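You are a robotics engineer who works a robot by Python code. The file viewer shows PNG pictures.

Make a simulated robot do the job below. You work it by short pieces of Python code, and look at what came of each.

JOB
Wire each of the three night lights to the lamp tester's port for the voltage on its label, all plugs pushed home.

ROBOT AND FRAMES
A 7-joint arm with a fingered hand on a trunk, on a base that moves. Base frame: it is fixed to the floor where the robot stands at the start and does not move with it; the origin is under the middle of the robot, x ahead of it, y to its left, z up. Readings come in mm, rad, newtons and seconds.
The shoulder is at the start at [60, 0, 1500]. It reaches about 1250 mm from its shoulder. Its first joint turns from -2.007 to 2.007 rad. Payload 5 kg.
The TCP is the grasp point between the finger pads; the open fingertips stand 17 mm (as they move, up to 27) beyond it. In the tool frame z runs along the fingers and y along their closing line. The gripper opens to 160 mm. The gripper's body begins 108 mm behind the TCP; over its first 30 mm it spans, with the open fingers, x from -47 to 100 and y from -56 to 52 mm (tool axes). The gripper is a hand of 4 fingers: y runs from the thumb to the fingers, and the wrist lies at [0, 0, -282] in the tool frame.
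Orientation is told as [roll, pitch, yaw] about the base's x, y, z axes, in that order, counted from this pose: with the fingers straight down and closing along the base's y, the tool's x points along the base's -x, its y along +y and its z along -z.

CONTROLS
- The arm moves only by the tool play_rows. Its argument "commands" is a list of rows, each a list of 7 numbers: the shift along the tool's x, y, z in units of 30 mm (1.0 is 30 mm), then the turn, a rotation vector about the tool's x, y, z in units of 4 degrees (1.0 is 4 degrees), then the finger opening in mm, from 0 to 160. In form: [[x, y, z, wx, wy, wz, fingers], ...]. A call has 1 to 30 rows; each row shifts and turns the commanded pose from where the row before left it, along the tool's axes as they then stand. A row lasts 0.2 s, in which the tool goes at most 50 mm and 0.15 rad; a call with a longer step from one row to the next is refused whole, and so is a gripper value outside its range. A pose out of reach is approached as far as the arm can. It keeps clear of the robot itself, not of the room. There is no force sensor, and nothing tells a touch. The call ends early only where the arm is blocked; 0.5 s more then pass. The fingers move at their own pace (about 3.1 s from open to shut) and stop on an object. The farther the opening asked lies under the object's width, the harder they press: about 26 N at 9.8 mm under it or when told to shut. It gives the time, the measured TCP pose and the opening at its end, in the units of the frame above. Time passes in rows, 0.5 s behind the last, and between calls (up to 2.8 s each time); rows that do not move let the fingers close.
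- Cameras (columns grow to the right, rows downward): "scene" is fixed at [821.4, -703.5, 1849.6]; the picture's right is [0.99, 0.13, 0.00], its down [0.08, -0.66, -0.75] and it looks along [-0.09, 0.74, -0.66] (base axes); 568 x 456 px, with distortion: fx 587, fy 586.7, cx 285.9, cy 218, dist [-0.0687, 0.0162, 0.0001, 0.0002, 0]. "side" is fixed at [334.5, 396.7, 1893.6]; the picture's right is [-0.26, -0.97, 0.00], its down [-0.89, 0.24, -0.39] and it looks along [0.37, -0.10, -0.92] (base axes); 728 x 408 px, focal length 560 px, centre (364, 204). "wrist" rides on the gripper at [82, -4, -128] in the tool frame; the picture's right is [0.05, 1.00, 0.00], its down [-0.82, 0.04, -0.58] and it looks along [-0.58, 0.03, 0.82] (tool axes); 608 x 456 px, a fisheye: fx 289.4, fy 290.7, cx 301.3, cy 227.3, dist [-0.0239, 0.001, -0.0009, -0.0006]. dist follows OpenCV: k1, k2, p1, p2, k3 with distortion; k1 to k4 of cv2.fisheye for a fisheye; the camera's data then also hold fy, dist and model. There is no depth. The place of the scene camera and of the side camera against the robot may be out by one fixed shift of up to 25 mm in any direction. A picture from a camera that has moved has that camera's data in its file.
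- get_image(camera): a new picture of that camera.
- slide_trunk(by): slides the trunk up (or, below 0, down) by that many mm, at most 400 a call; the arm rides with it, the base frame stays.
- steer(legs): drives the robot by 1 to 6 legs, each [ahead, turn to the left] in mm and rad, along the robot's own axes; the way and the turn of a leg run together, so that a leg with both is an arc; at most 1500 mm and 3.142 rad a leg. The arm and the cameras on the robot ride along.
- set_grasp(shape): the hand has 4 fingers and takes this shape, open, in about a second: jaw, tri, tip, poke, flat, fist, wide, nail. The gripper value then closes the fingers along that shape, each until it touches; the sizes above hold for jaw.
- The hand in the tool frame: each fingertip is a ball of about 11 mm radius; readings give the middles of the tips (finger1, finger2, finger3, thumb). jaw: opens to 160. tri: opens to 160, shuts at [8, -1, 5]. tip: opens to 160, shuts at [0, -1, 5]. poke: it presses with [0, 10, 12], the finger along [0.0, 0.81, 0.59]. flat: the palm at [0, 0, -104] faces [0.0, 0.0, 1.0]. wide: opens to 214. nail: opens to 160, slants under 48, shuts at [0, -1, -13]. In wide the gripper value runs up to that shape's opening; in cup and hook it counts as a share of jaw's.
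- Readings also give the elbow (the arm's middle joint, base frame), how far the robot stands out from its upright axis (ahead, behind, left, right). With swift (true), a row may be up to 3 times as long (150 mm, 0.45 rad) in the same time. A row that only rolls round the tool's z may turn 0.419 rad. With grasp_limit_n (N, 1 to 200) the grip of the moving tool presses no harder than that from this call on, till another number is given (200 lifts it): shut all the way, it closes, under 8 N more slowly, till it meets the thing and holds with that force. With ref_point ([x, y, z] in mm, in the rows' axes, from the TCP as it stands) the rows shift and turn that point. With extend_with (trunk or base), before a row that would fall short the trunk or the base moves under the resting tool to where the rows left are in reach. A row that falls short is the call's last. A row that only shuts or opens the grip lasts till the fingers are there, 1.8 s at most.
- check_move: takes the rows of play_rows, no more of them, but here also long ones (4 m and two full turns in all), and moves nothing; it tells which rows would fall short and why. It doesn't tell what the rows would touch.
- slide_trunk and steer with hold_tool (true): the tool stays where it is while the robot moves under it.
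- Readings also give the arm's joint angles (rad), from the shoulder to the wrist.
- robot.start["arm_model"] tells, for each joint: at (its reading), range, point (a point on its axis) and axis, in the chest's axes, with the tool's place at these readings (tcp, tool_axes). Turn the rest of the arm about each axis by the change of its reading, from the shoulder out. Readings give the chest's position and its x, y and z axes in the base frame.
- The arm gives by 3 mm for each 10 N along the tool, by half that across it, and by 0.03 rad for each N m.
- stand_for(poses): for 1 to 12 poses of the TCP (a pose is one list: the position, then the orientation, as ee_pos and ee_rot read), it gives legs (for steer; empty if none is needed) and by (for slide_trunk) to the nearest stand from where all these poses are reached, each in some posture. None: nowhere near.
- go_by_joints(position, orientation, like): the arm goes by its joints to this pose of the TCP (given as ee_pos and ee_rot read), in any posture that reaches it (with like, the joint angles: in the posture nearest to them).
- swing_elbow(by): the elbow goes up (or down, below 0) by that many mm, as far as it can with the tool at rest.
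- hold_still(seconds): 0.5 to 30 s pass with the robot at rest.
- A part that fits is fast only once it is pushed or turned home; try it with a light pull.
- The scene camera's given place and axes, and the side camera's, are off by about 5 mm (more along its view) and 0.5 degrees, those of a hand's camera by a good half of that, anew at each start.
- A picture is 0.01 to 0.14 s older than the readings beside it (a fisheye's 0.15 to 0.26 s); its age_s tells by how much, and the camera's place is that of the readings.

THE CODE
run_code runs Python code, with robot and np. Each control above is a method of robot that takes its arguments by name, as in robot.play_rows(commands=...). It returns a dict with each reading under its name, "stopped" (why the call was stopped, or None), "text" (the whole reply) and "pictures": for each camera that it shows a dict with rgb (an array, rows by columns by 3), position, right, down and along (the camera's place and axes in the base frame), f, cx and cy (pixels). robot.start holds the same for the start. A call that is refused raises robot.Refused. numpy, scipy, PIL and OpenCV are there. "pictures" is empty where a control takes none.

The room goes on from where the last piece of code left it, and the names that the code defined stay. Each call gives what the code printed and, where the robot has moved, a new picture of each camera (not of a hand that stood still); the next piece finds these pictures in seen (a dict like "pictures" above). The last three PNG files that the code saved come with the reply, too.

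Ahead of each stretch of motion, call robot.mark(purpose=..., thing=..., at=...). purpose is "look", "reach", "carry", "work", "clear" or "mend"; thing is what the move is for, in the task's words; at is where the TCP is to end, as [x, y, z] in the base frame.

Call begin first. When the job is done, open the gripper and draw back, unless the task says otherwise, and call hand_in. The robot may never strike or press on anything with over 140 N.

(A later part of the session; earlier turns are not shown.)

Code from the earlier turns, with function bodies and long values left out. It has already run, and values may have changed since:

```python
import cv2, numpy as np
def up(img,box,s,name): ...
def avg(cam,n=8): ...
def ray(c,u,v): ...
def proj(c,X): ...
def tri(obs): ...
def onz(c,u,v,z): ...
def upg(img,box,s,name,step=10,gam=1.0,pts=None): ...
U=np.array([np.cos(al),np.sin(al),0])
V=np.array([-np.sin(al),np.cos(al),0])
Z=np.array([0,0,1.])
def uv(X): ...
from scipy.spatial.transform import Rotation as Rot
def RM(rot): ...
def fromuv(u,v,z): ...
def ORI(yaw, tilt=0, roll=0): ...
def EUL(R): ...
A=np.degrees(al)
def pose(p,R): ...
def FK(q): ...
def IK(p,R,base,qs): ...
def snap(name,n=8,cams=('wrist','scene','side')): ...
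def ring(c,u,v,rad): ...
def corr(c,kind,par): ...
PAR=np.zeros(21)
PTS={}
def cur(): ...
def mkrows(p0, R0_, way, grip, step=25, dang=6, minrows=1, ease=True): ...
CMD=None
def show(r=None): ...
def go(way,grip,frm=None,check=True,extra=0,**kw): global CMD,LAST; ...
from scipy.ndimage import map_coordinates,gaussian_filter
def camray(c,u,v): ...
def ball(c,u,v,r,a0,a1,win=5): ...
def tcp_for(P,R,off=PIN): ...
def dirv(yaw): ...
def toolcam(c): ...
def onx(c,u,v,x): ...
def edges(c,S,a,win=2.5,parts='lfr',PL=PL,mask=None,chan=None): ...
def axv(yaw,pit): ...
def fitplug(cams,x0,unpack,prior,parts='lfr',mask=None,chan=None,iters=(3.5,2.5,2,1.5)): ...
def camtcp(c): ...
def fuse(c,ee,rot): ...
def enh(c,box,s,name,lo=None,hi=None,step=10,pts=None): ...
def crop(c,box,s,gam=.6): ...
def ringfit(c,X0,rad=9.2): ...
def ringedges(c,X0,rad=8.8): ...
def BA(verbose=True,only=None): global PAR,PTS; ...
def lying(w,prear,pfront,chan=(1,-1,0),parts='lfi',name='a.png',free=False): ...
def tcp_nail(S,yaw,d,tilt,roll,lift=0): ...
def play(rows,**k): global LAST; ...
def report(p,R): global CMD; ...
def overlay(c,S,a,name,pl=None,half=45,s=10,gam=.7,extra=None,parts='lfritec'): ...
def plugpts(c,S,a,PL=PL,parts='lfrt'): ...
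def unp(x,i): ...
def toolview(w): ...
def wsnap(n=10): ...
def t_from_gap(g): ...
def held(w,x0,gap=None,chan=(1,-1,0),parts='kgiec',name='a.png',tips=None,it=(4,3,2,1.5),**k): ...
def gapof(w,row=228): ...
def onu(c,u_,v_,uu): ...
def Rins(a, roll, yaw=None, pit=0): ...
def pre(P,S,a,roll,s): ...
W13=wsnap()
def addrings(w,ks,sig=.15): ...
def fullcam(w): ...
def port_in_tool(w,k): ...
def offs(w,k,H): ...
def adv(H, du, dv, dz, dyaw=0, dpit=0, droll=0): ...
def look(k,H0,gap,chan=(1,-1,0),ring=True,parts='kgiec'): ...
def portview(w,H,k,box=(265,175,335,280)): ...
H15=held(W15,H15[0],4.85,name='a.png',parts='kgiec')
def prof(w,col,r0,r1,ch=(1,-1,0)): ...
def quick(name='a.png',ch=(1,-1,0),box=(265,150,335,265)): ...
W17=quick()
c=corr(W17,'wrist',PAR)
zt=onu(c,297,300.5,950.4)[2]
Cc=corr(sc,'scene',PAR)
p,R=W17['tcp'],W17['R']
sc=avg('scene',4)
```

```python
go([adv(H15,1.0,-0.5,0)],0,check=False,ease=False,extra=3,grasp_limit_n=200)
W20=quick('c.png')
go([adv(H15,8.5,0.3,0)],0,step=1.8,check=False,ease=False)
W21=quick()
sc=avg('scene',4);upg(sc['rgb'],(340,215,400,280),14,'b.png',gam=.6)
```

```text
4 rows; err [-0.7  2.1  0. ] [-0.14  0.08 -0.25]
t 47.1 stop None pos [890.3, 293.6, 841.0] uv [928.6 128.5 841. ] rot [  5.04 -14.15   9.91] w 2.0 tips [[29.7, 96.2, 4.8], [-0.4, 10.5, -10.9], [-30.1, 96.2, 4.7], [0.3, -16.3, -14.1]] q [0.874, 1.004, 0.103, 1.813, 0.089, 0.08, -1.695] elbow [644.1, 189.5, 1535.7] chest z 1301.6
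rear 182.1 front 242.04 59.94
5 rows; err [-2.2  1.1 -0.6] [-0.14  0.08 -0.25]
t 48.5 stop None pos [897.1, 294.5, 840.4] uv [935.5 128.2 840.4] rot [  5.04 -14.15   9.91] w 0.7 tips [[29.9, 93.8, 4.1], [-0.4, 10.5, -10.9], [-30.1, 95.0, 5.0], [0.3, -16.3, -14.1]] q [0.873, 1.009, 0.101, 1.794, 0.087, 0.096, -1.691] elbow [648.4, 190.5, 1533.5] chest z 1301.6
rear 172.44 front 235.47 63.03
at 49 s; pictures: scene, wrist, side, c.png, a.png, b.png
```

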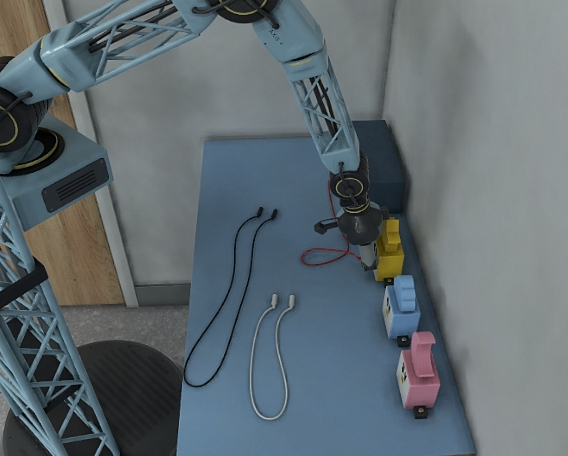

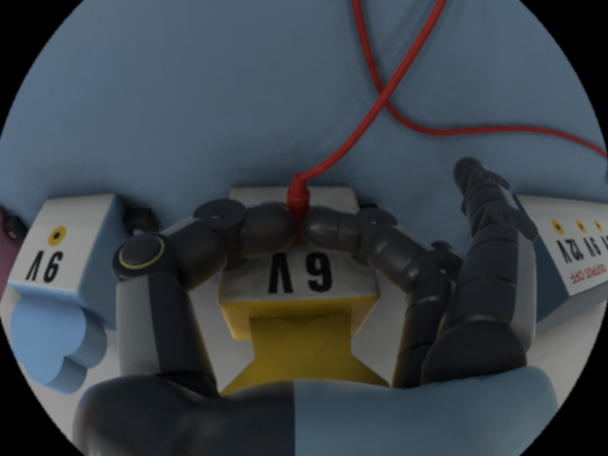

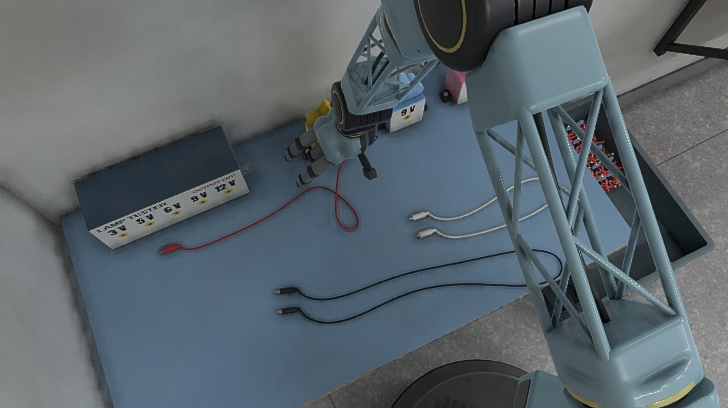

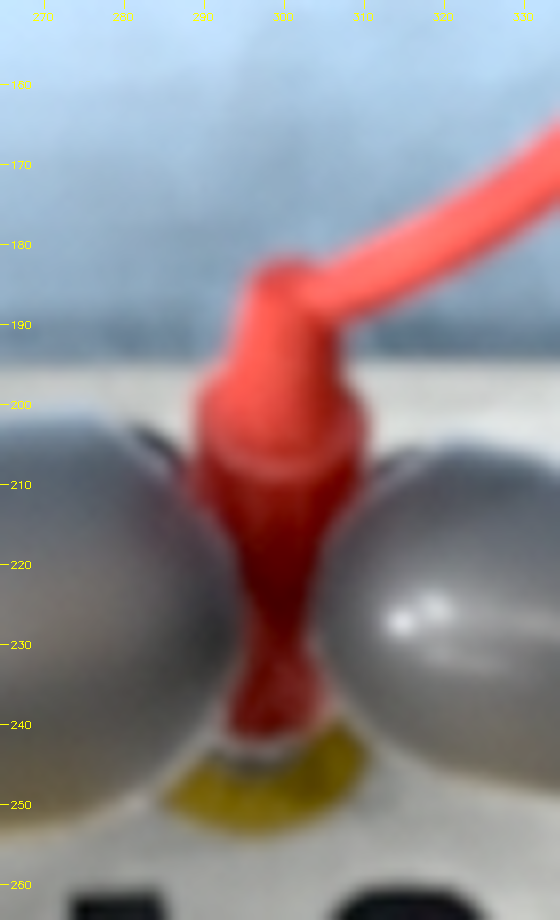

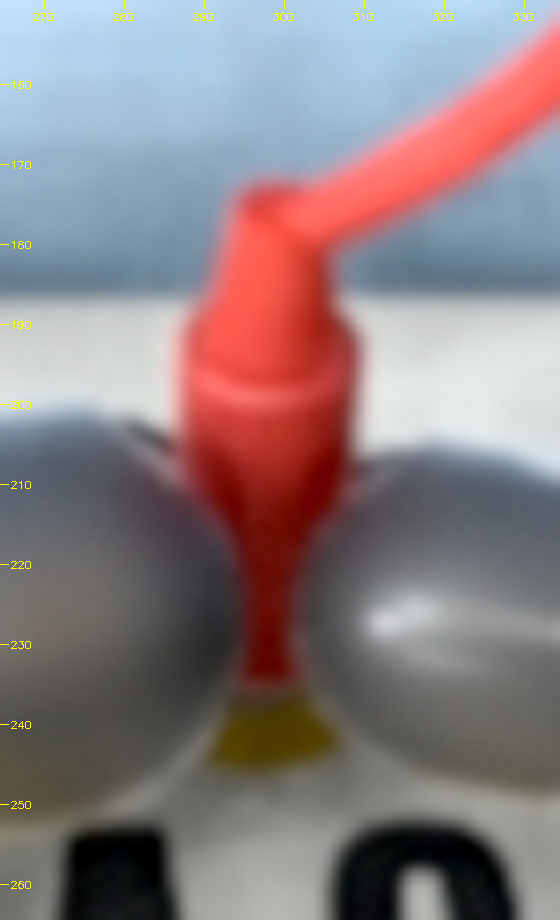

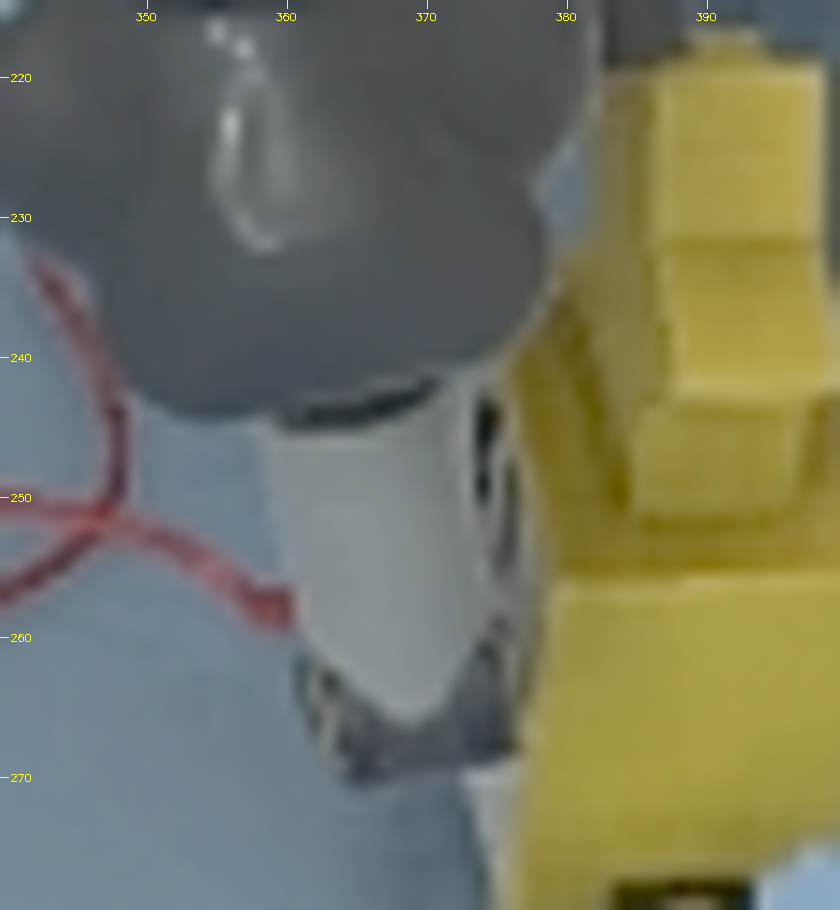

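```python
EQ=np.array([0,-0.3,-13.1])
def eqpose(P,back,tilt,roll,dv=0,dz=0):
    R=ORI(A,tilt,roll);return np.array(P)-back*U+dv*V+dz*Z-R@EQ,R
p,R=eqpose(PTS['L6'],4.8+20.5,28,12,dv=-0.8)
robot.mark(purpose="work",thing="plug of the red cable into the 6 V night light",at=[float(v) for v in (p+5*U).round()])
p1,R1=adv(H15,-2.5,0,0)
rows=mkrows(*CMD,[(p1,R1)],19,minrows=2,ease=False)+mkrows(p1,R1,[(p,R)],19,step=4,dang=4)
play(rows);report(p,R)
W22=wsnap();enh(W22,(255,160,345,290),7,'a.png')
```

```text
err [-2.   2.2 -0.7] [-0.27 -0.01  0.04]
t 51.2 stop None pos [891.0, 296.2, 830.1] uv [929.8 131.  830.1] rot [ 13.24 -27.33   4.24] w 19.4 tips [[29.6, 125.3, -14.4], [-0.6, 20.1, -11.5], [-30.2, 125.2, -15.8], [0.1, -23.4, -13.5]] q [1.121, 1.072, 0.335, 1.937, 0.028, -0.293, -1.775] elbow [661.8, 89.1, 1501.5] chest z 1300.7
at 51 s; pictures: scene, wrist, side, a.png
```

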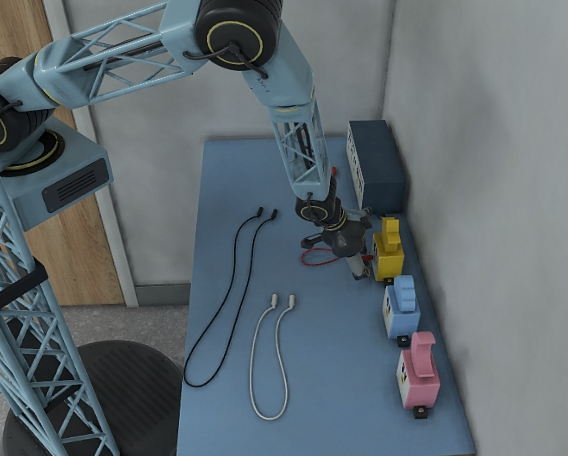

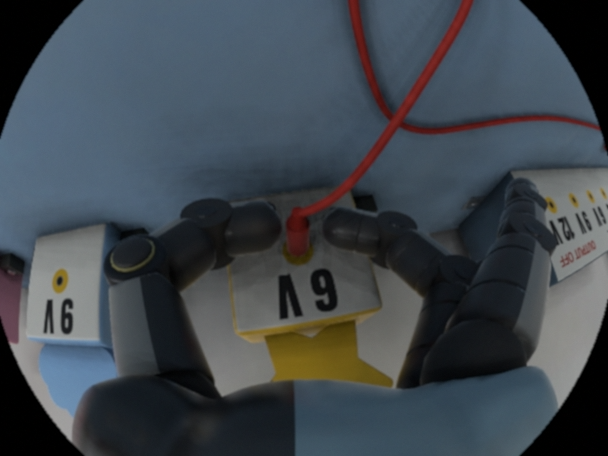

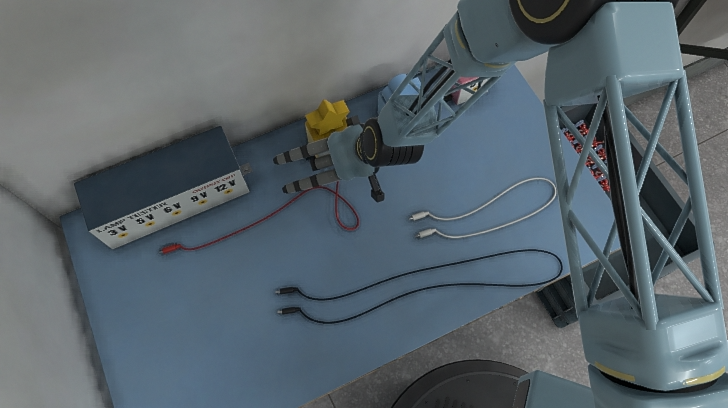

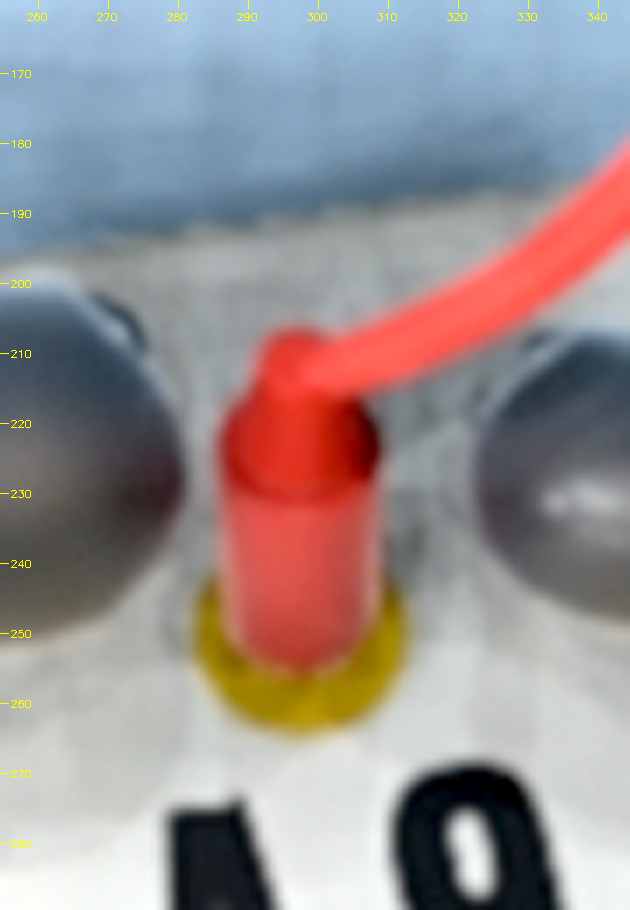

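```python
def shift(du,dv,dz): return CMD[0]+du*U+dv*V+dz*Z,CMD[1]
go([shift(0.5,-2.0,0)],19,check=False,ease=False)
play([[0,0,0,0,0,0,0]]);show()
W23=wsnap();enh(W23,(255,160,345,290),7,'c.png')
go([shift(9,0,0)],0,step=2,check=False,ease=False)
W24=wsnap();enh(W24,(255,160,345,290),7,'a.png')
sc=avg('scene',4);upg(sc['rgb'],(340,215,400,280),14,'b.png',gam=.6)
```

```text
1 rows; err [-0.   2.1 -0.9] [-0.16 -0.01  0.09]
t 51.9 stop None pos [893.8, 294.2, 829.9] uv [932.2 128.5 829.9] rot [ 13.35 -27.33   4.24] w 19.4 tips [[29.6, 125.3, -14.4], [-0.6, 20.1, -11.5], [-30.2, 125.2, -15.8], [0.1, -23.4, -13.5]] q [1.126, 1.075, 0.337, 1.934, 0.023, -0.288, -1.775] elbow [659.6, 88.2, 1501.9] chest z 1300.7
t 53.3 stop None pos [894.9, 294.0, 829.9] uv [933.2 128.1 829.9] rot [ 13.24 -27.33   4.35] w 6.7 tips [[29.6, 113.0, -5.3], [0.2, 13.2, -13.0], [-29.4, 111.8, -4.5], [1.2, -16.2, -14.5]] q [1.126, 1.075, 0.337, 1.93, 0.023, -0.286, -1.775] elbow [659.6, 88.2, 1501.9] chest z 1300.7
5 rows; err [-5.   0.2  0. ] [-0.17  0.11  0.15]
t 54.8 stop None pos [897.7, 293.9, 830.8] uv [935.9 127.5 830.8] rot [ 13.35 -27.22   4.3 ] w 6.7 tips [[30.1, 99.3, 4.4], [0.2, 13.2, -13.0], [-29.9, 95.8, 4.5], [1.2, -16.2, -14.5]] q [1.122, 1.077, 0.335, 1.918, 0.021, -0.276, -1.772] elbow [660.5, 88.5, 1501.6] chest z 1300.7
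at 55 s; pictures: scene, wrist, side, c.png, a.png, b.png
```

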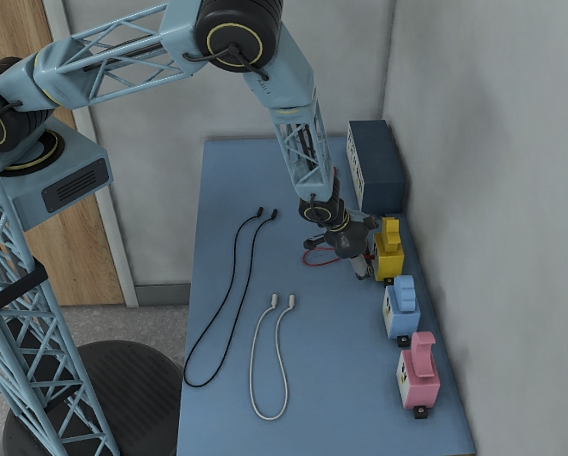

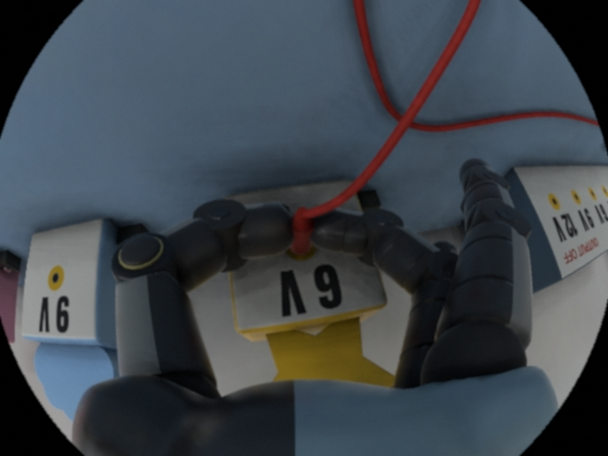

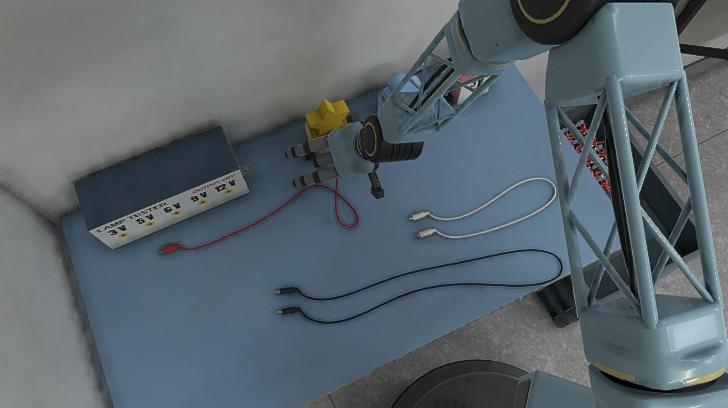

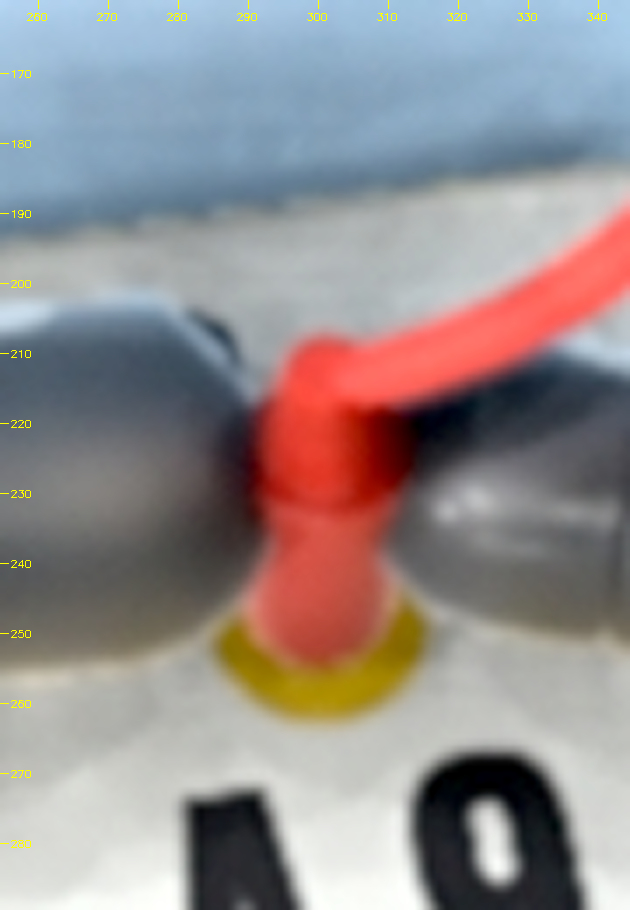

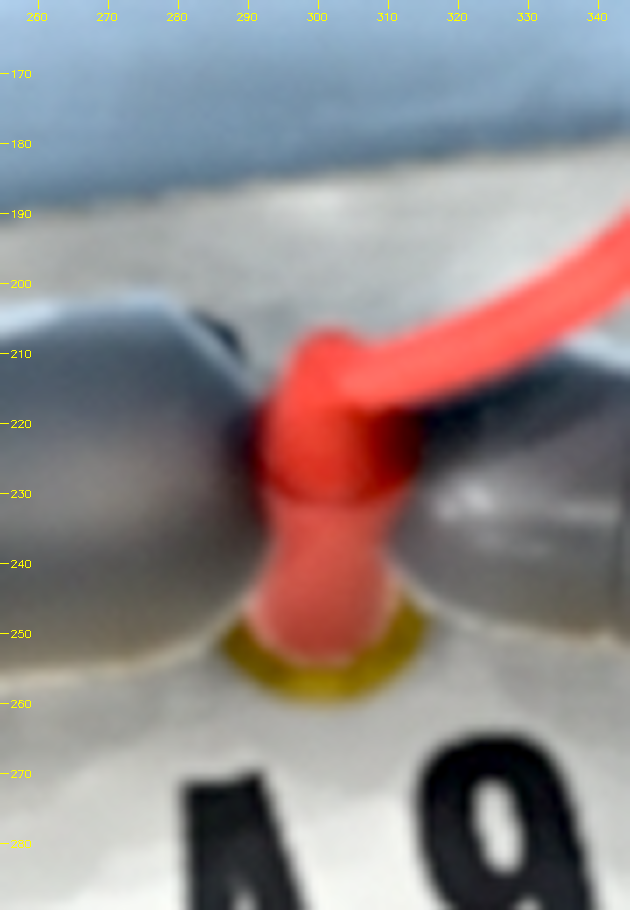

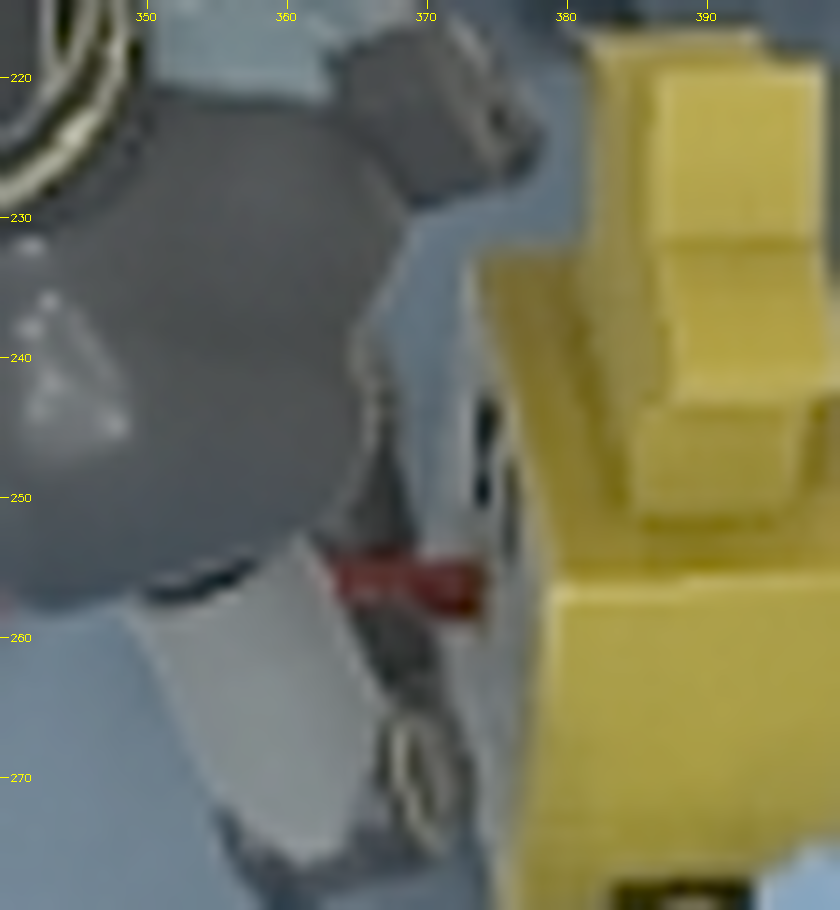

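```python
def seat(w,col=300,r0=245,r1=275,ch=(1,-1,0)):
    f=w['flt'][r0:r1,col-1:col+2].mean(1);Y=(f[:,0]+f[:,1])/2-f[:,2]
    g=-np.gradient(gaussian_filter(Y,.6));i=g[1:-1].argmax()+1;e=r0+i+.5*(g[i-1]-g[i+1])/(g[i-1]-2*g[i]+g[i+1])
    g=np.gradient(gaussian_filter(f[:,1]-f[:,2],.6));j=g[1:i].argmax()+1;b=r0+j+.5*(g[j-1]-g[j+1])/(g[j-1]-2*g[j]+g[j+1])
    return round(b,2),round(e,2),round(e-b,2)
print(seat(W22,297),seat(W23),seat(W24))
go([shift(2,0,0)],0,check=False,ease=False);W25=wsnap();print(seat(W25))
go([shift(-8.3,0,0)],0,step=3,check=False,ease=False);W26=wsnap();print(seat(W26));enh(W26,(255,160,345,290),7,'a.png')
```

```text
(np.float64(256.11), np.float64(264.75), np.float64(8.64)) (np.float64(255.13), np.float64(262.56), np.float64(7.43)) (np.float64(254.96), np.float64(260.11), np.float64(5.14))
1 rows; err [-5.3  1.  -1. ] [-0.17  0.11  0.15]
t 55.3 stop None pos [899.3, 295.1, 829.8] uv [937.7 128.4 829.8] rot [ 13.35 -27.22   4.3 ] w 6.7 tips [[30.1, 99.3, 4.4], [0.2, 13.2, -13.0], [-29.9, 95.8, 4.5], [1.2, -16.2, -14.5]] q [1.121, 1.077, 0.335, 1.916, 0.021, -0.274, -1.772] elbow [659.3, 87.5, 1500.4] chest z 1300.7
(np.float64(254.78), np.float64(259.83), np.float64(5.05))
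3 rows; err [ 1.5  2.3 -0.1] [-0.17  0.05  0.09]
t 56.2 stop None pos [898.0, 294.9, 830.7] uv [936.4 128.4 830.7] rot [ 13.35 -27.27   4.24] w 5.6 tips [[30.1, 99.3, 4.4], [-0.3, 12.5, -12.7], [-29.9, 95.8, 4.5], [1.2, -16.2, -14.5]] q [1.121, 1.073, 0.333, 1.923, 0.021, -0.279, -1.768] elbow [660.1, 88.8, 1502.1] chest z 1301.0
(np.float64(254.01), np.float64(259.07), np.float64(5.07))
at 56 s; pictures: scene, wrist, side, a.png
```

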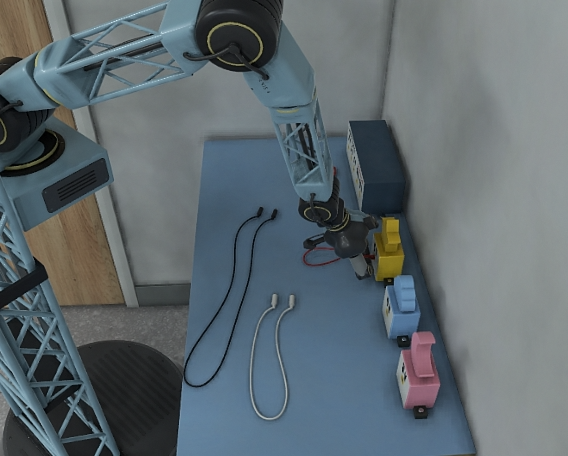

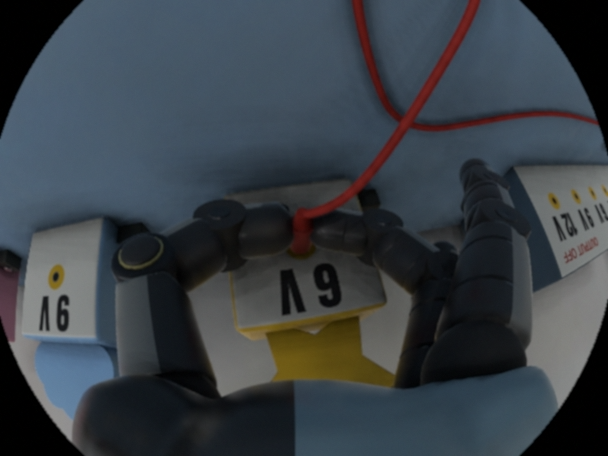

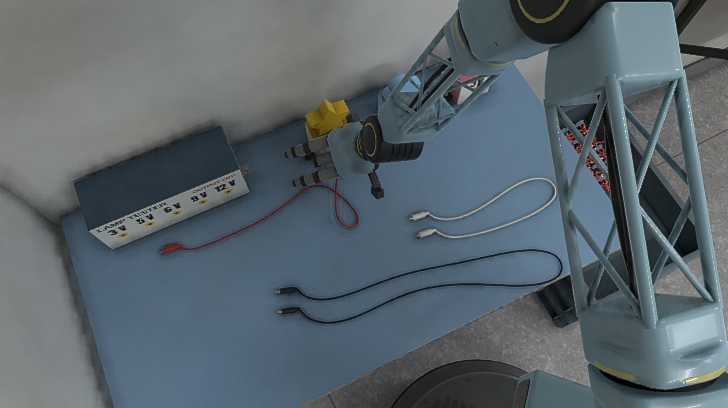

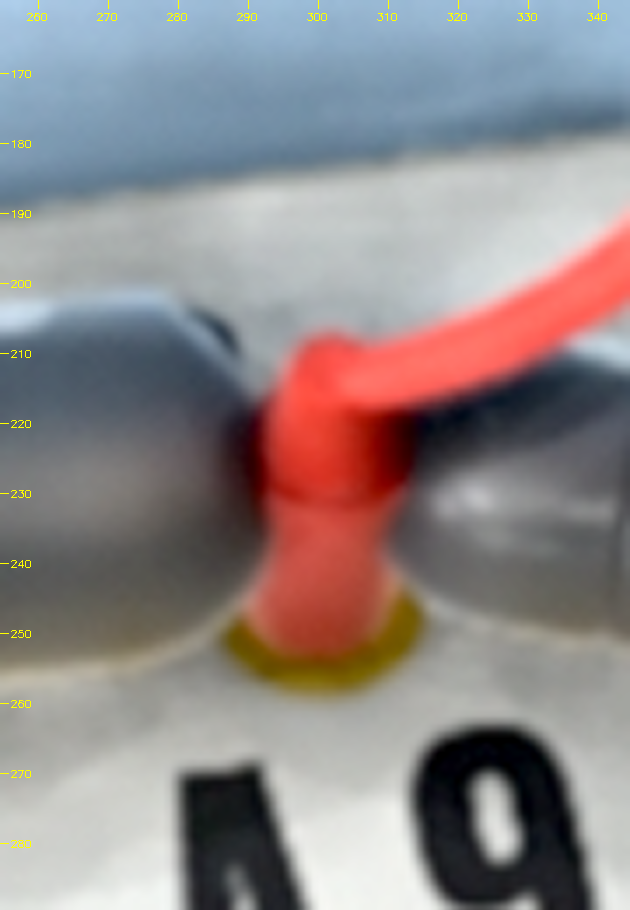

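```python
robot.mark(purpose="clear",thing="plug of the red cable in the 6 V night light",at=[880,292,875])
p,R=CMD;p1=p+2*U
rows=mkrows(p,R,[(p1,R)],24,minrows=2,ease=False)+mkrows(p1,R,[(p1+[0,0,22]-2*U,R),(p1+[0,0,48]-18*U,R)],24,step=14,ease=False)
play(rows);report(p1+[0,0,48]-18*U,R)
W27=wsnap();enh(W27,(230,120,380,270),6,'a.png')
Rs=ORI(A+90,20,0);ps=fromuv(858,518,0)+[0,0,852]
robot.mark(purpose="reach",thing="other plug of the red cable",at=[float(v) for v in (ps-[0,0,28]).round()])
go([(fromuv(860,220,905),ORI(35,24,8)),(fromuv(845,430,900),ORI(88,20,2)),(ps,Rs)],100,step=38,dang=7.5,check=False)
W28=wsnap();enh(W28,(60,60,360,300),3.5,'b.png',step=20)
```

```text
err [-1.3 -0.   1.3] [-0.12  0.06  0.12]
t 57.9 stop None pos [879.4, 289.7, 880.1] uv [917.2 126.6 880.1] rot [ 13.41 -27.27   4.24] w 24.3 tips [[30.2, 118.3, -9.4], [0.7, 21.4, -11.5], [-30.5, 125.2, -14.7], [0.2, -24.4, -13.8]] q [1.133, 0.967, 0.342, 2.014, 0.017, -0.267, -1.74] elbow [636.4, 85.4, 1547.3] chest z 1301.0
16 rows; err [-1.5  1.8 -1.1] [0.04 0.06 0.09]
t 61.7 stop None pos [749.2, 665.8, 850.9] uv [856.8 520.  850.9] rot [ 6.0000e-02 -2.0050e+01  1.0044e+02] w 97.1 tips [[29.5, 124.4, -15.0], [0.1, 60.0, 5.3], [-30.5, 125.2, -14.7], [-0.3, -63.0, 4.7]] q [0.719, 1.169, 0.569, 1.595, -0.515, 0.38, -2.374] elbow [654.9, 286.1, 1460.5] chest z 1300.0
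at 62 s; pictures: scene, wrist, side, a.png, b.png
```

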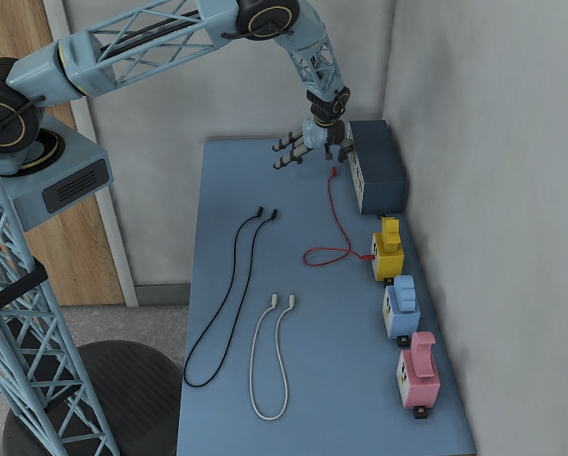

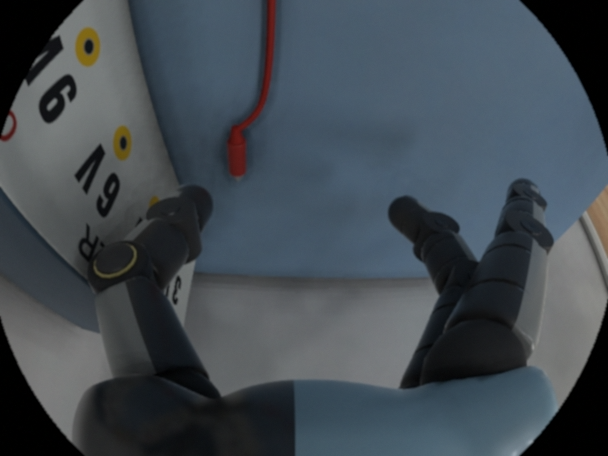

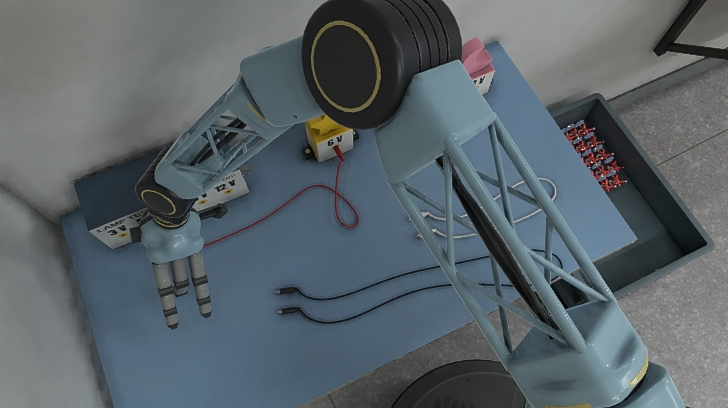

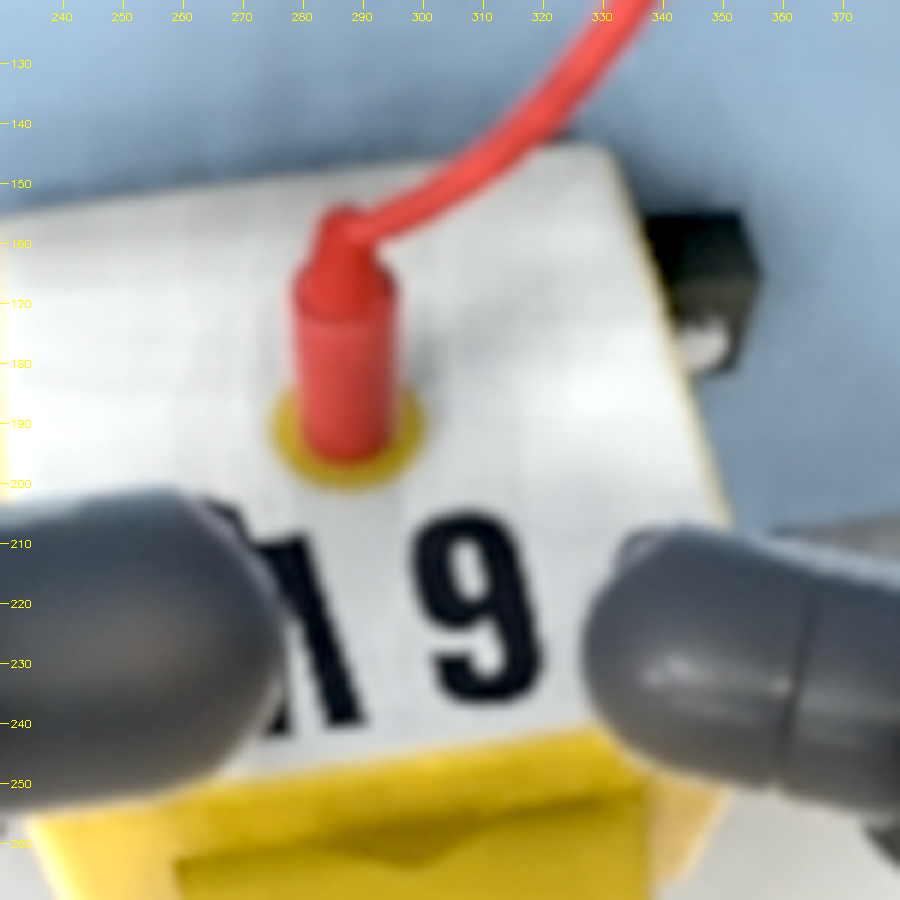

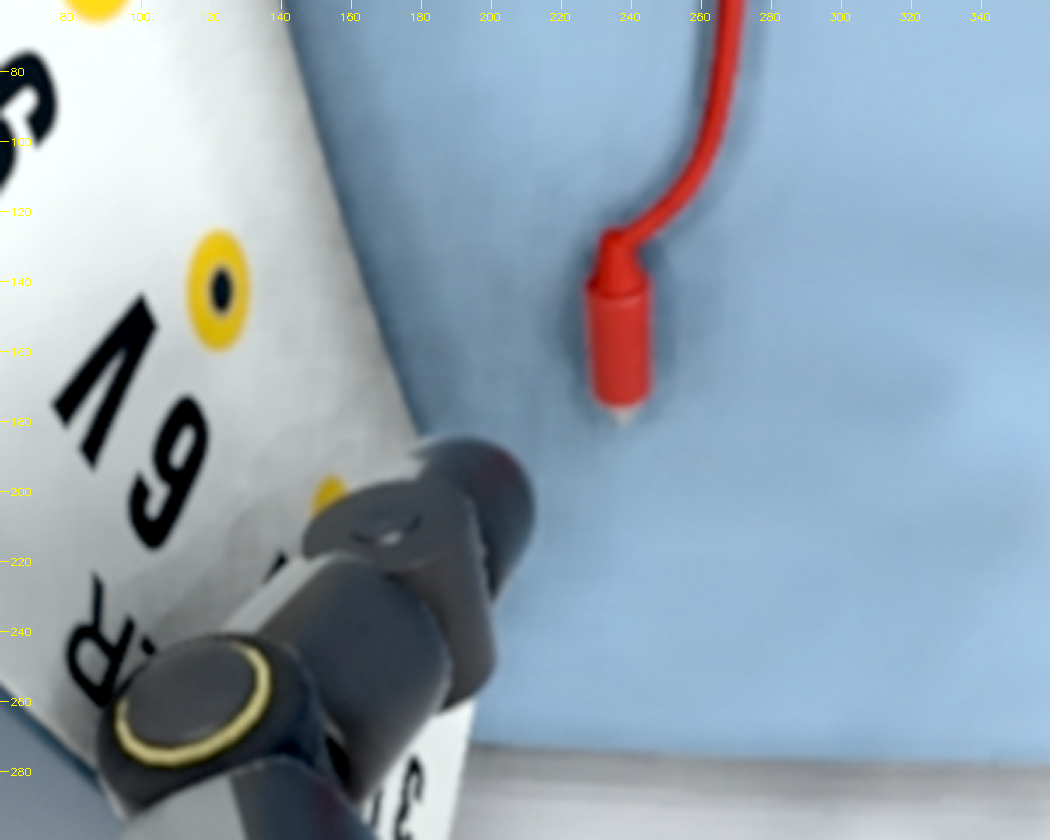

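```python
S1,y1=lying(W28,(236.5,141),(238,172),name=None,parts='lfiec')
addrings(W28,['T6','T9'])
Rs=CMD[1];th=W28['tcp']+W28['R']@np.array([0,-63,4.7]);print('thumb',uv(th))
tv=uv(S1)[1]-15.5
pd=fromuv(859.0,tv-1.6-1.2,817.0)
robot.mark(purpose="work",thing="other plug of the red cable, drawn clear of the tester",at=[float(v) for v in (pd-58*U).round()])
go([(pd+[0,0,8],Rs),(pd,Rs),(pd-58*U,Rs)],100,step=9,check=False)
W29=wsnap();enh(W29,(100,100,360,300),4,'b.png',step=20)
```

```text
shoulder [790.08 689.21  95.72   5.88  25.87] sd [0.1  0.12 0.29 0.04 0.15] rms 0.36 uv [901.3 535.7 803.9]
T6 [122.28 142.55] [1.27 0.83 8.66]
T9 [87.79 46.3 ] [1.49 0.59 8.67]
thumb [920.6 522.6 846. ]
12 rows; err [1.2 0.2 2.1] [0.23 0.32 0.05]
t 64.6 stop None pos [696.0, 653.4, 819.1] uv [802.3 517.4 819.1] rot [  0.29 -20.28 100.32] w 101.2 tips [[29.5, 124.4, -15.0], [-0.1, 62.3, 5.8], [-30.5, 125.2, -14.7], [-0.3, -63.0, 4.7]] q [0.668, 1.159, 0.501, 1.717, -0.538, 0.234, -2.306] elbow [649.0, 303.2, 1465.6] chest z 1300.0
at 65 s; pictures: scene, wrist, side, b.png
```

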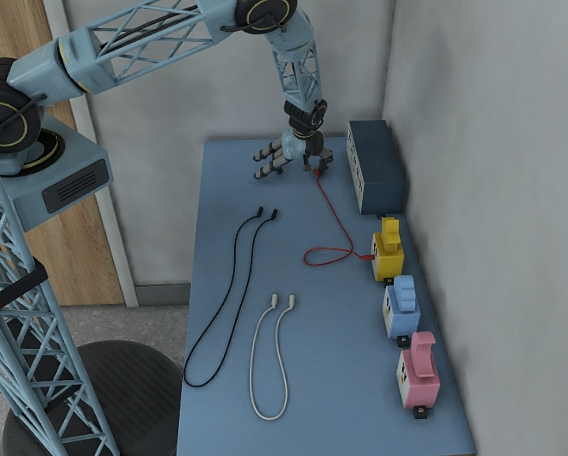

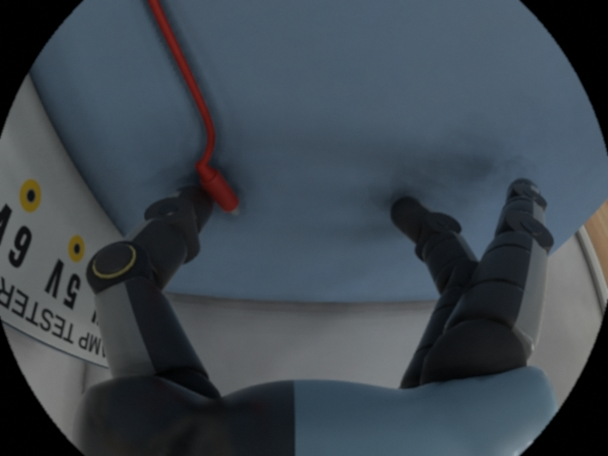

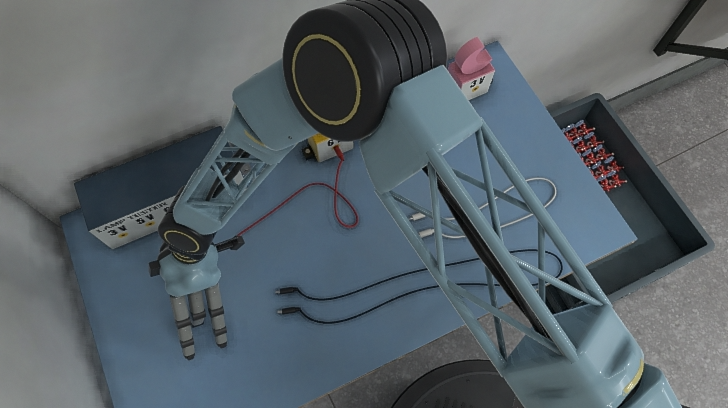

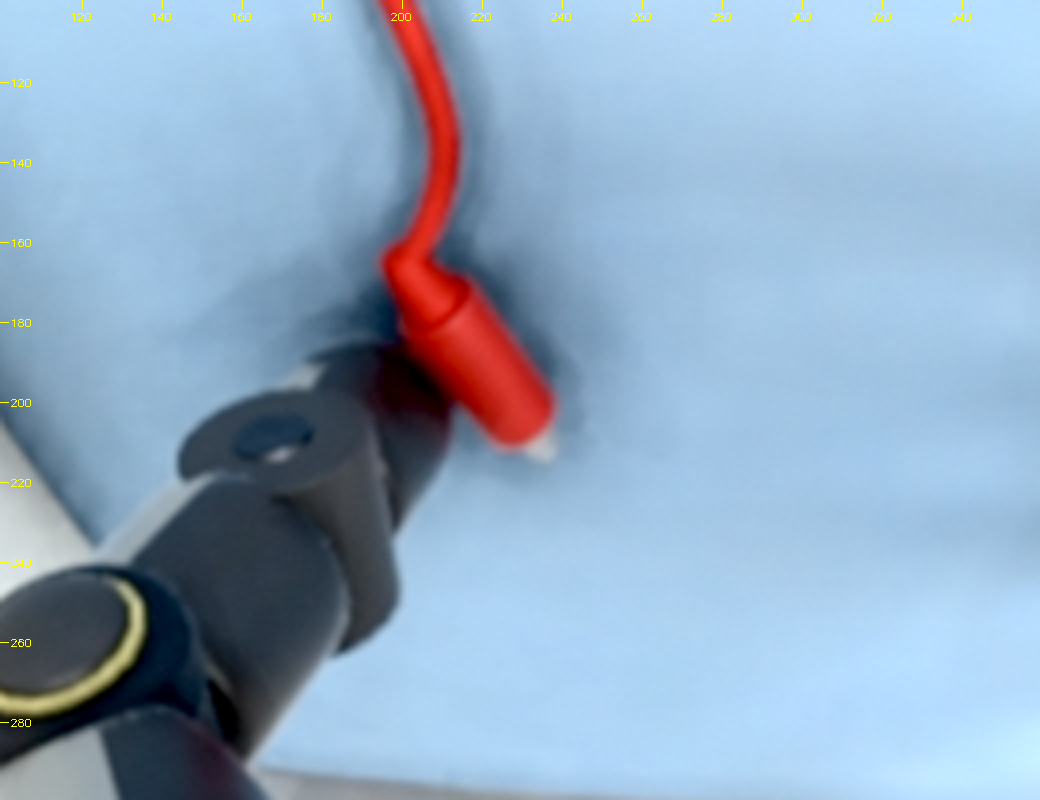

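```python
S1,y1=lying(W29,(208,175),(229,204),name='b.png',parts='fiec')
TC=toolcam(W17)
enh(W17,(100,140,580,400),2.5,'a.png',step=20)
for n,p,x in [('th mid',(142,250),15),('th dist',(220,210),14),('f2 dist',(379,219),12),('f1 dist',(494,178),42),('f1 mid',(511,218),43)]:
    print(n,onx(TC,*p,x).round(1))
```

```text
shoulder [735.42 673.46 120.56   5.9   25.6 ] sd [0.18 0.23 0.54 0.05 0.15] rms 0.71 uv [844.6 530.1 803.9]
th mid [ 15.  -62.6 -53.5]
th dist [ 14.  -37.3 -21.3]
f2 dist [ 12.   36.3 -19.8]
f1 dist [ 42.   89.1 -24.9]
f1 mid [ 43.   71.2 -62.2]
at 65 s; pictures: b.png, a.png
```

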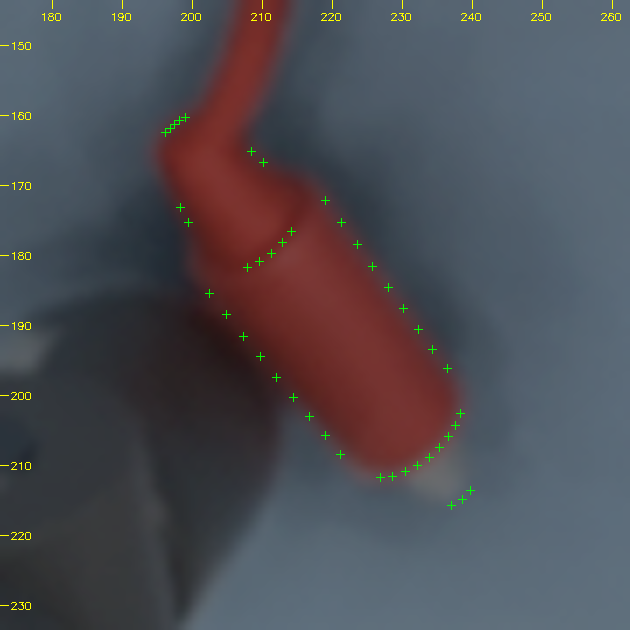

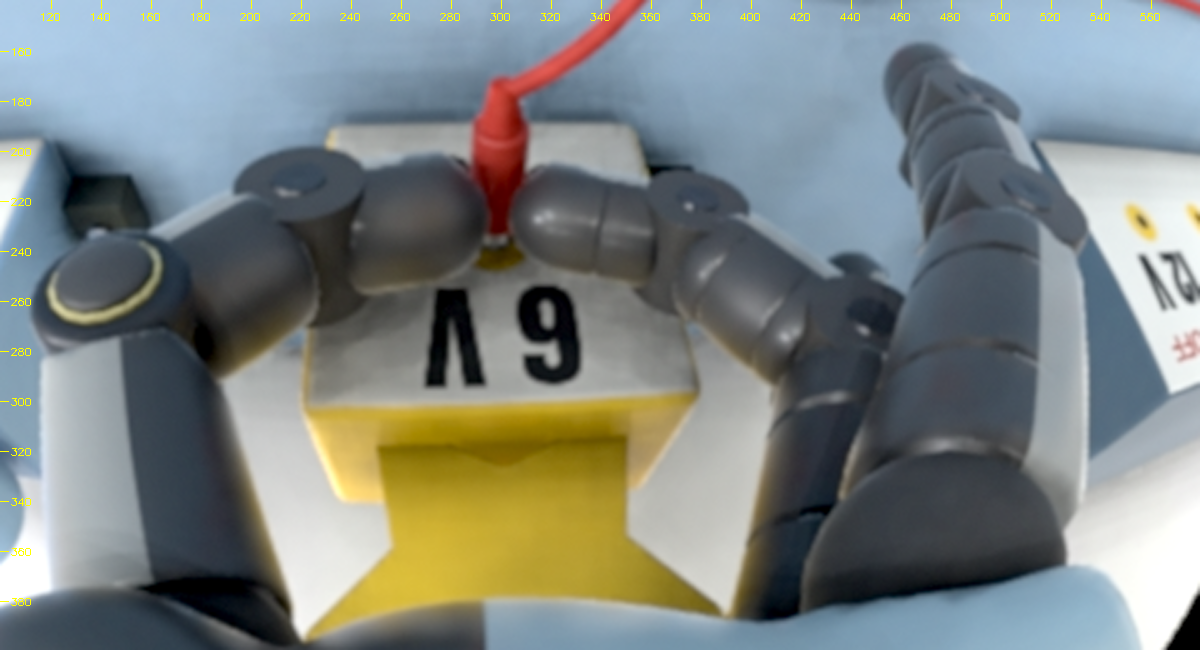

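```python
def handpts(flex=1.0,opening=0):
    sp={0:[(124.5,-15),(106,-36),(81,-67)],1:[(94,4.5),(88,-23),(70,-61)]}
    s=np.array(sp[0])*(1-flex)+np.array(sp[1])*flex;o=opening/2
    ch={'f3':([(-30,*q) for q in s]+[(-30,40,-108)],[10.6,11,12,13]),'f1':([(30,*q) for q in s]+[(30,40,-108)],[10.6,11,12,13]),
        'f2':([(0,11+o,-12),(0,36+o,-20),(0,58+o/2,-52),(0,40,-108)],[10.4,11,12,13]),'th':([(0,-15-o,-14),(0,-37.5-o,-21.3),(0,-62.6-o/2,-53.5),(0,-38,-108)],[12.2,12.6,14,14])}
    out={}
    for k,(P_,r_) in ch.items():
        t=np.linspace(0,3,28);out[k]=np.c_[np.stack([np.interp(t,range(4),np.array(P_)[:,i]) for i in range(3)],1),np.interp(t,range(4),r_)]
    g=np.array([(x,y,z,0) for x in np.linspace(-50,50,11) for y in np.linspace(-57,55,12) for z in(-104,-135,-167)]);out['palm']=g
    out['cam']=np.array([(85,-4,-128,20.)]);out['wrist']=np.array([(0,0,z,48.) for z in(-200,-240,-282)])
    return out
BOX={'tester':([949.5,328,798],[1057,624,909]),'table':([500,-340,700],[1060,720,798]),'wall':([0,722,0],[1100,800,2000])}
for k,h in(('L6',132),('L9',115),('L3',140)):
    v=uv(PTS[k])[1];BOX[k]=([950.4,v-41,798],[1006,v+41,884]);BOX[k+'top']=([963,v-44,884],[993,v+44,842+h]);BOX[k+'foot']=([967,v-63,798],[989,v+63,813])
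def clear(p,R,flex=1,opening=0,extra={},n=4):
    res=[];M=np.stack([U,V,Z],1)
    for k,g in handpts(flex,opening).items():
        X=(p+g[:,:3]@R.T)@M
        for b,(lo,hi) in {**BOX,**extra}.items():
            q=np.maximum(np.array(lo)-X,X-np.array(hi));d=np.linalg.norm(np.maximum(q,0),axis=1)+np.minimum(q.max(1),0)-g[:,3];res.append((round(float(d.min()),1),k,b))
    return sorted(res)[:n]
def plugbox(k): u_,v,z=uv(PTS[k]);return {'p'+k:([u_-38,v-6,z-6],[u_,v+6,z+6])}
print('stage1: shoulder 5.5 from face, d=16,t=10')
for th in(15,18,21,25):
    for ro in(50,55,60):
        R=ORI(A,th,ro);a=R.T@U;S=np.array([0,-2,-13.])+16*a+10*np.array([a[2],0,-a[0]]);p=PTS['T6']-5.5*U-R@S
        print(th,ro,clear(p,R),clear(p+110*V,R,extra=plugbox('T6'),n=2))
print('stage2 home: ball centre 21.5 behind')
def R2(th,ro,ps): return Rot.from_rotvec(U*np.radians(ro)).as_matrix()@ORI(A+ps,th,0)
for th,ro,ps,t in[(28,55,0,0),(28,52,0,4),(35,50,0,3),(35,0,15,0),(35,20,15,0),(35,30,15,0),(42,25,15,0),(42,40,10,0),(42,47,5,0),(45,50,0,0)]:
    R=R2(th,ro,ps);a=R.T@U;p=PTS['T6']-21.5*U-R@(EQ+t*np.array([a[2],0,-a[0]]))
    print(th,ro,ps,t,clear(p,R,opening=5),clear(p+110*V,R,opening=5,extra=plugbox('T6'),n=2))
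```

```text
stage1: shoulder 5.5 from face, d=16,t=10
15 50 [(-3.6, 'f3', 'tester'), (-3.2, 'palm', 'tester'), (9.6, 'th', 'tester'), (10.9, 'f2', 'tester')] [(-3.2, 'palm', 'tester'), (2.3, 'th', 'pT6')]
15 55 [(-3.2, 'palm', 'tester'), (1.4, 'f3', 'tester'), (8.4, 'th', 'table'), (9.6, 'th', 'tester')] [(-3.2, 'palm', 'tester'), (-2.0, 'th', 'pT6')]
15 60 [(-3.2, 'palm', 'tester'), (2.0, 'th', 'table'), (5.9, 'f3', 'tester'), (9.6, 'th', 'tester')] [(-6.1, 'th', 'pT6'), (-3.2, 'palm', 'tester')]
18 50 [(-2.5, 'f3', 'tester'), (2.1, 'palm', 'tester'), (9.7, 'th', 'tester'), (10.8, 'f2', 'tester')] [(2.1, 'palm', 'tester'), (3.4, 'th', 'pT6')]
18 55 [(2.1, 'palm', 'tester'), (2.5, 'f3', 'tester'), (8.1, 'th', 'table'), (9.7, 'th', 'tester')] [(-0.0, 'th', 'pT6'), (2.1, 'palm', 'tester')]
18 60 [(1.7, 'th', 'table'), (2.1, 'palm', 'tester'), (6.8, 'f3', 'tester'), (9.7, 'th', 'tester')] [(-2.6, 'th', 'pT6'), (0.4, 'palm', 'pT6')]
21 50 [(-1.3, 'f3', 'tester'), (7.5, 'palm', 'tester'), (9.7, 'th', 'tester'), (10.8, 'f2', 'tester')] [(5.2, 'th', 'pT6'), (6.6, 'f3', 'tester')]
21 55 [(3.5, 'f3', 'tester'), (7.5, 'palm', 'tester'), (7.7, 'th', 'table'), (9.7, 'th', 'tester')] [(2.8, 'th', 'pT6'), (7.4, 'f3', 'tester')]
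21 60 [(1.3, 'th', 'table'), (7.5, 'palm', 'tester'), (7.7, 'f3', 'tester'), (9.7, 'th', 'tester')] [(-0.1, 'palm', 'pT6'), (1.3, 'th', 'table')]
25 50 [(0.2, 'f3', 'tester'), (9.8, 'th', 'tester'), (10.7, 'f2', 'tester'), (13.5, 'th', 'table')] [(7.1, 'f3', 'tester'), (8.3, 'th', 'pT6')]
25 55 [(4.9, 'f3', 'tester'), (7.1, 'th', 'table'), (9.8, 'th', 'tester'), (10.7, 'f2', 'tester')] [(7.1, 'th', 'table'), (7.2, 'th', 'pT6')]
25 60 [(0.8, 'th', 'table'), (8.9, 'f3', 'tester'), (9.8, 'th', 'tester'), (10.7, 'f2', 'tester')] [(0.8, 'th', 'table'), (2.5, 'palm', 'pT6')]
stage2 home: ball centre 21.5 behind
28 55 0 0 [(-1.7, 'th', 'table'), (-1.3, 'f3', 'tester'), (9.8, 'th', 'tester'), (10.6, 'f2', 'tester')] [(-1.7, 'th', 'table'), (1.7, 'palm', 'pT6')]
28 52 0 4 [(-1.8, 'f3', 'tester'), (4.3, 'th', 'table'), (9.8, 'th', 'tester'), (10.6, 'f2', 'tester')] [(4.3, 'th', 'table'), (4.5, 'f3', 'tester')]
35 50 0 3 [(-1.7, 'f3', 'tester'), (4.4, 'th', 'table'), (9.9, 'th', 'tester'), (10.5, 'f2', 'tester')] [(4.4, 'th', 'table'), (4.9, 'f3', 'tester')]
35 0 15 0 [(1.7, 'f1', 'table'), (1.9, 'f3', 'tester'), (3.2, 'th', 'tester'), (14.1, 'f2', 'tester')] [(1.7, 'f1', 'table'), (3.2, 'th', 'tester')]
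35 20 15 0 [(1.9, 'f3', 'tester'), (3.2, 'th', 'tester'), (14.1, 'f2', 'tester'), (20.4, 'palm', 'tester')] [(3.2, 'th', 'tester'), (14.1, 'f2', 'tester')]
35 30 15 0 [(1.9, 'f3', 'tester'), (3.2, 'th', 'tester'), (14.1, 'f2', 'tester'), (17.3, 'th', 'table')] [(3.2, 'th', 'tester'), (13.0, 'th', 'pT6')]
42 25 15 0 [(2.4, 'f3', 'tester'), (4.0, 'th', 'tester'), (14.0, 'f2', 'tester'), (20.0, 'th', 'table')] [(4.0, 'th', 'tester'), (14.0, 'f2', 'tester')]
42 40 10 0 [(-5.9, 'f3', 'tester'), (7.0, 'th', 'tester'), (9.7, 'th', 'table'), (12.8, 'f2', 'tester')] [(7.0, 'th', 'tester'), (9.7, 'th', 'table')]
42 47 5 0 [(-2.0, 'f3', 'tester'), (2.4, 'th', 'table'), (8.4, 'th', 'tester'), (11.6, 'f2', 'tester')] [(2.4, 'th', 'table'), (7.7, 'f3', 'tester')]
45 50 0 0 [(-0.4, 'th', 'table'), (0.2, 'f3', 'tester'), (10.0, 'th', 'tester'), (10.4, 'f2', 'tester')] [(-0.4, 'th', 'table'), (5.3, 'f3', 'tester')]
at 65 s; pictures: none, as the robot has not moved
```

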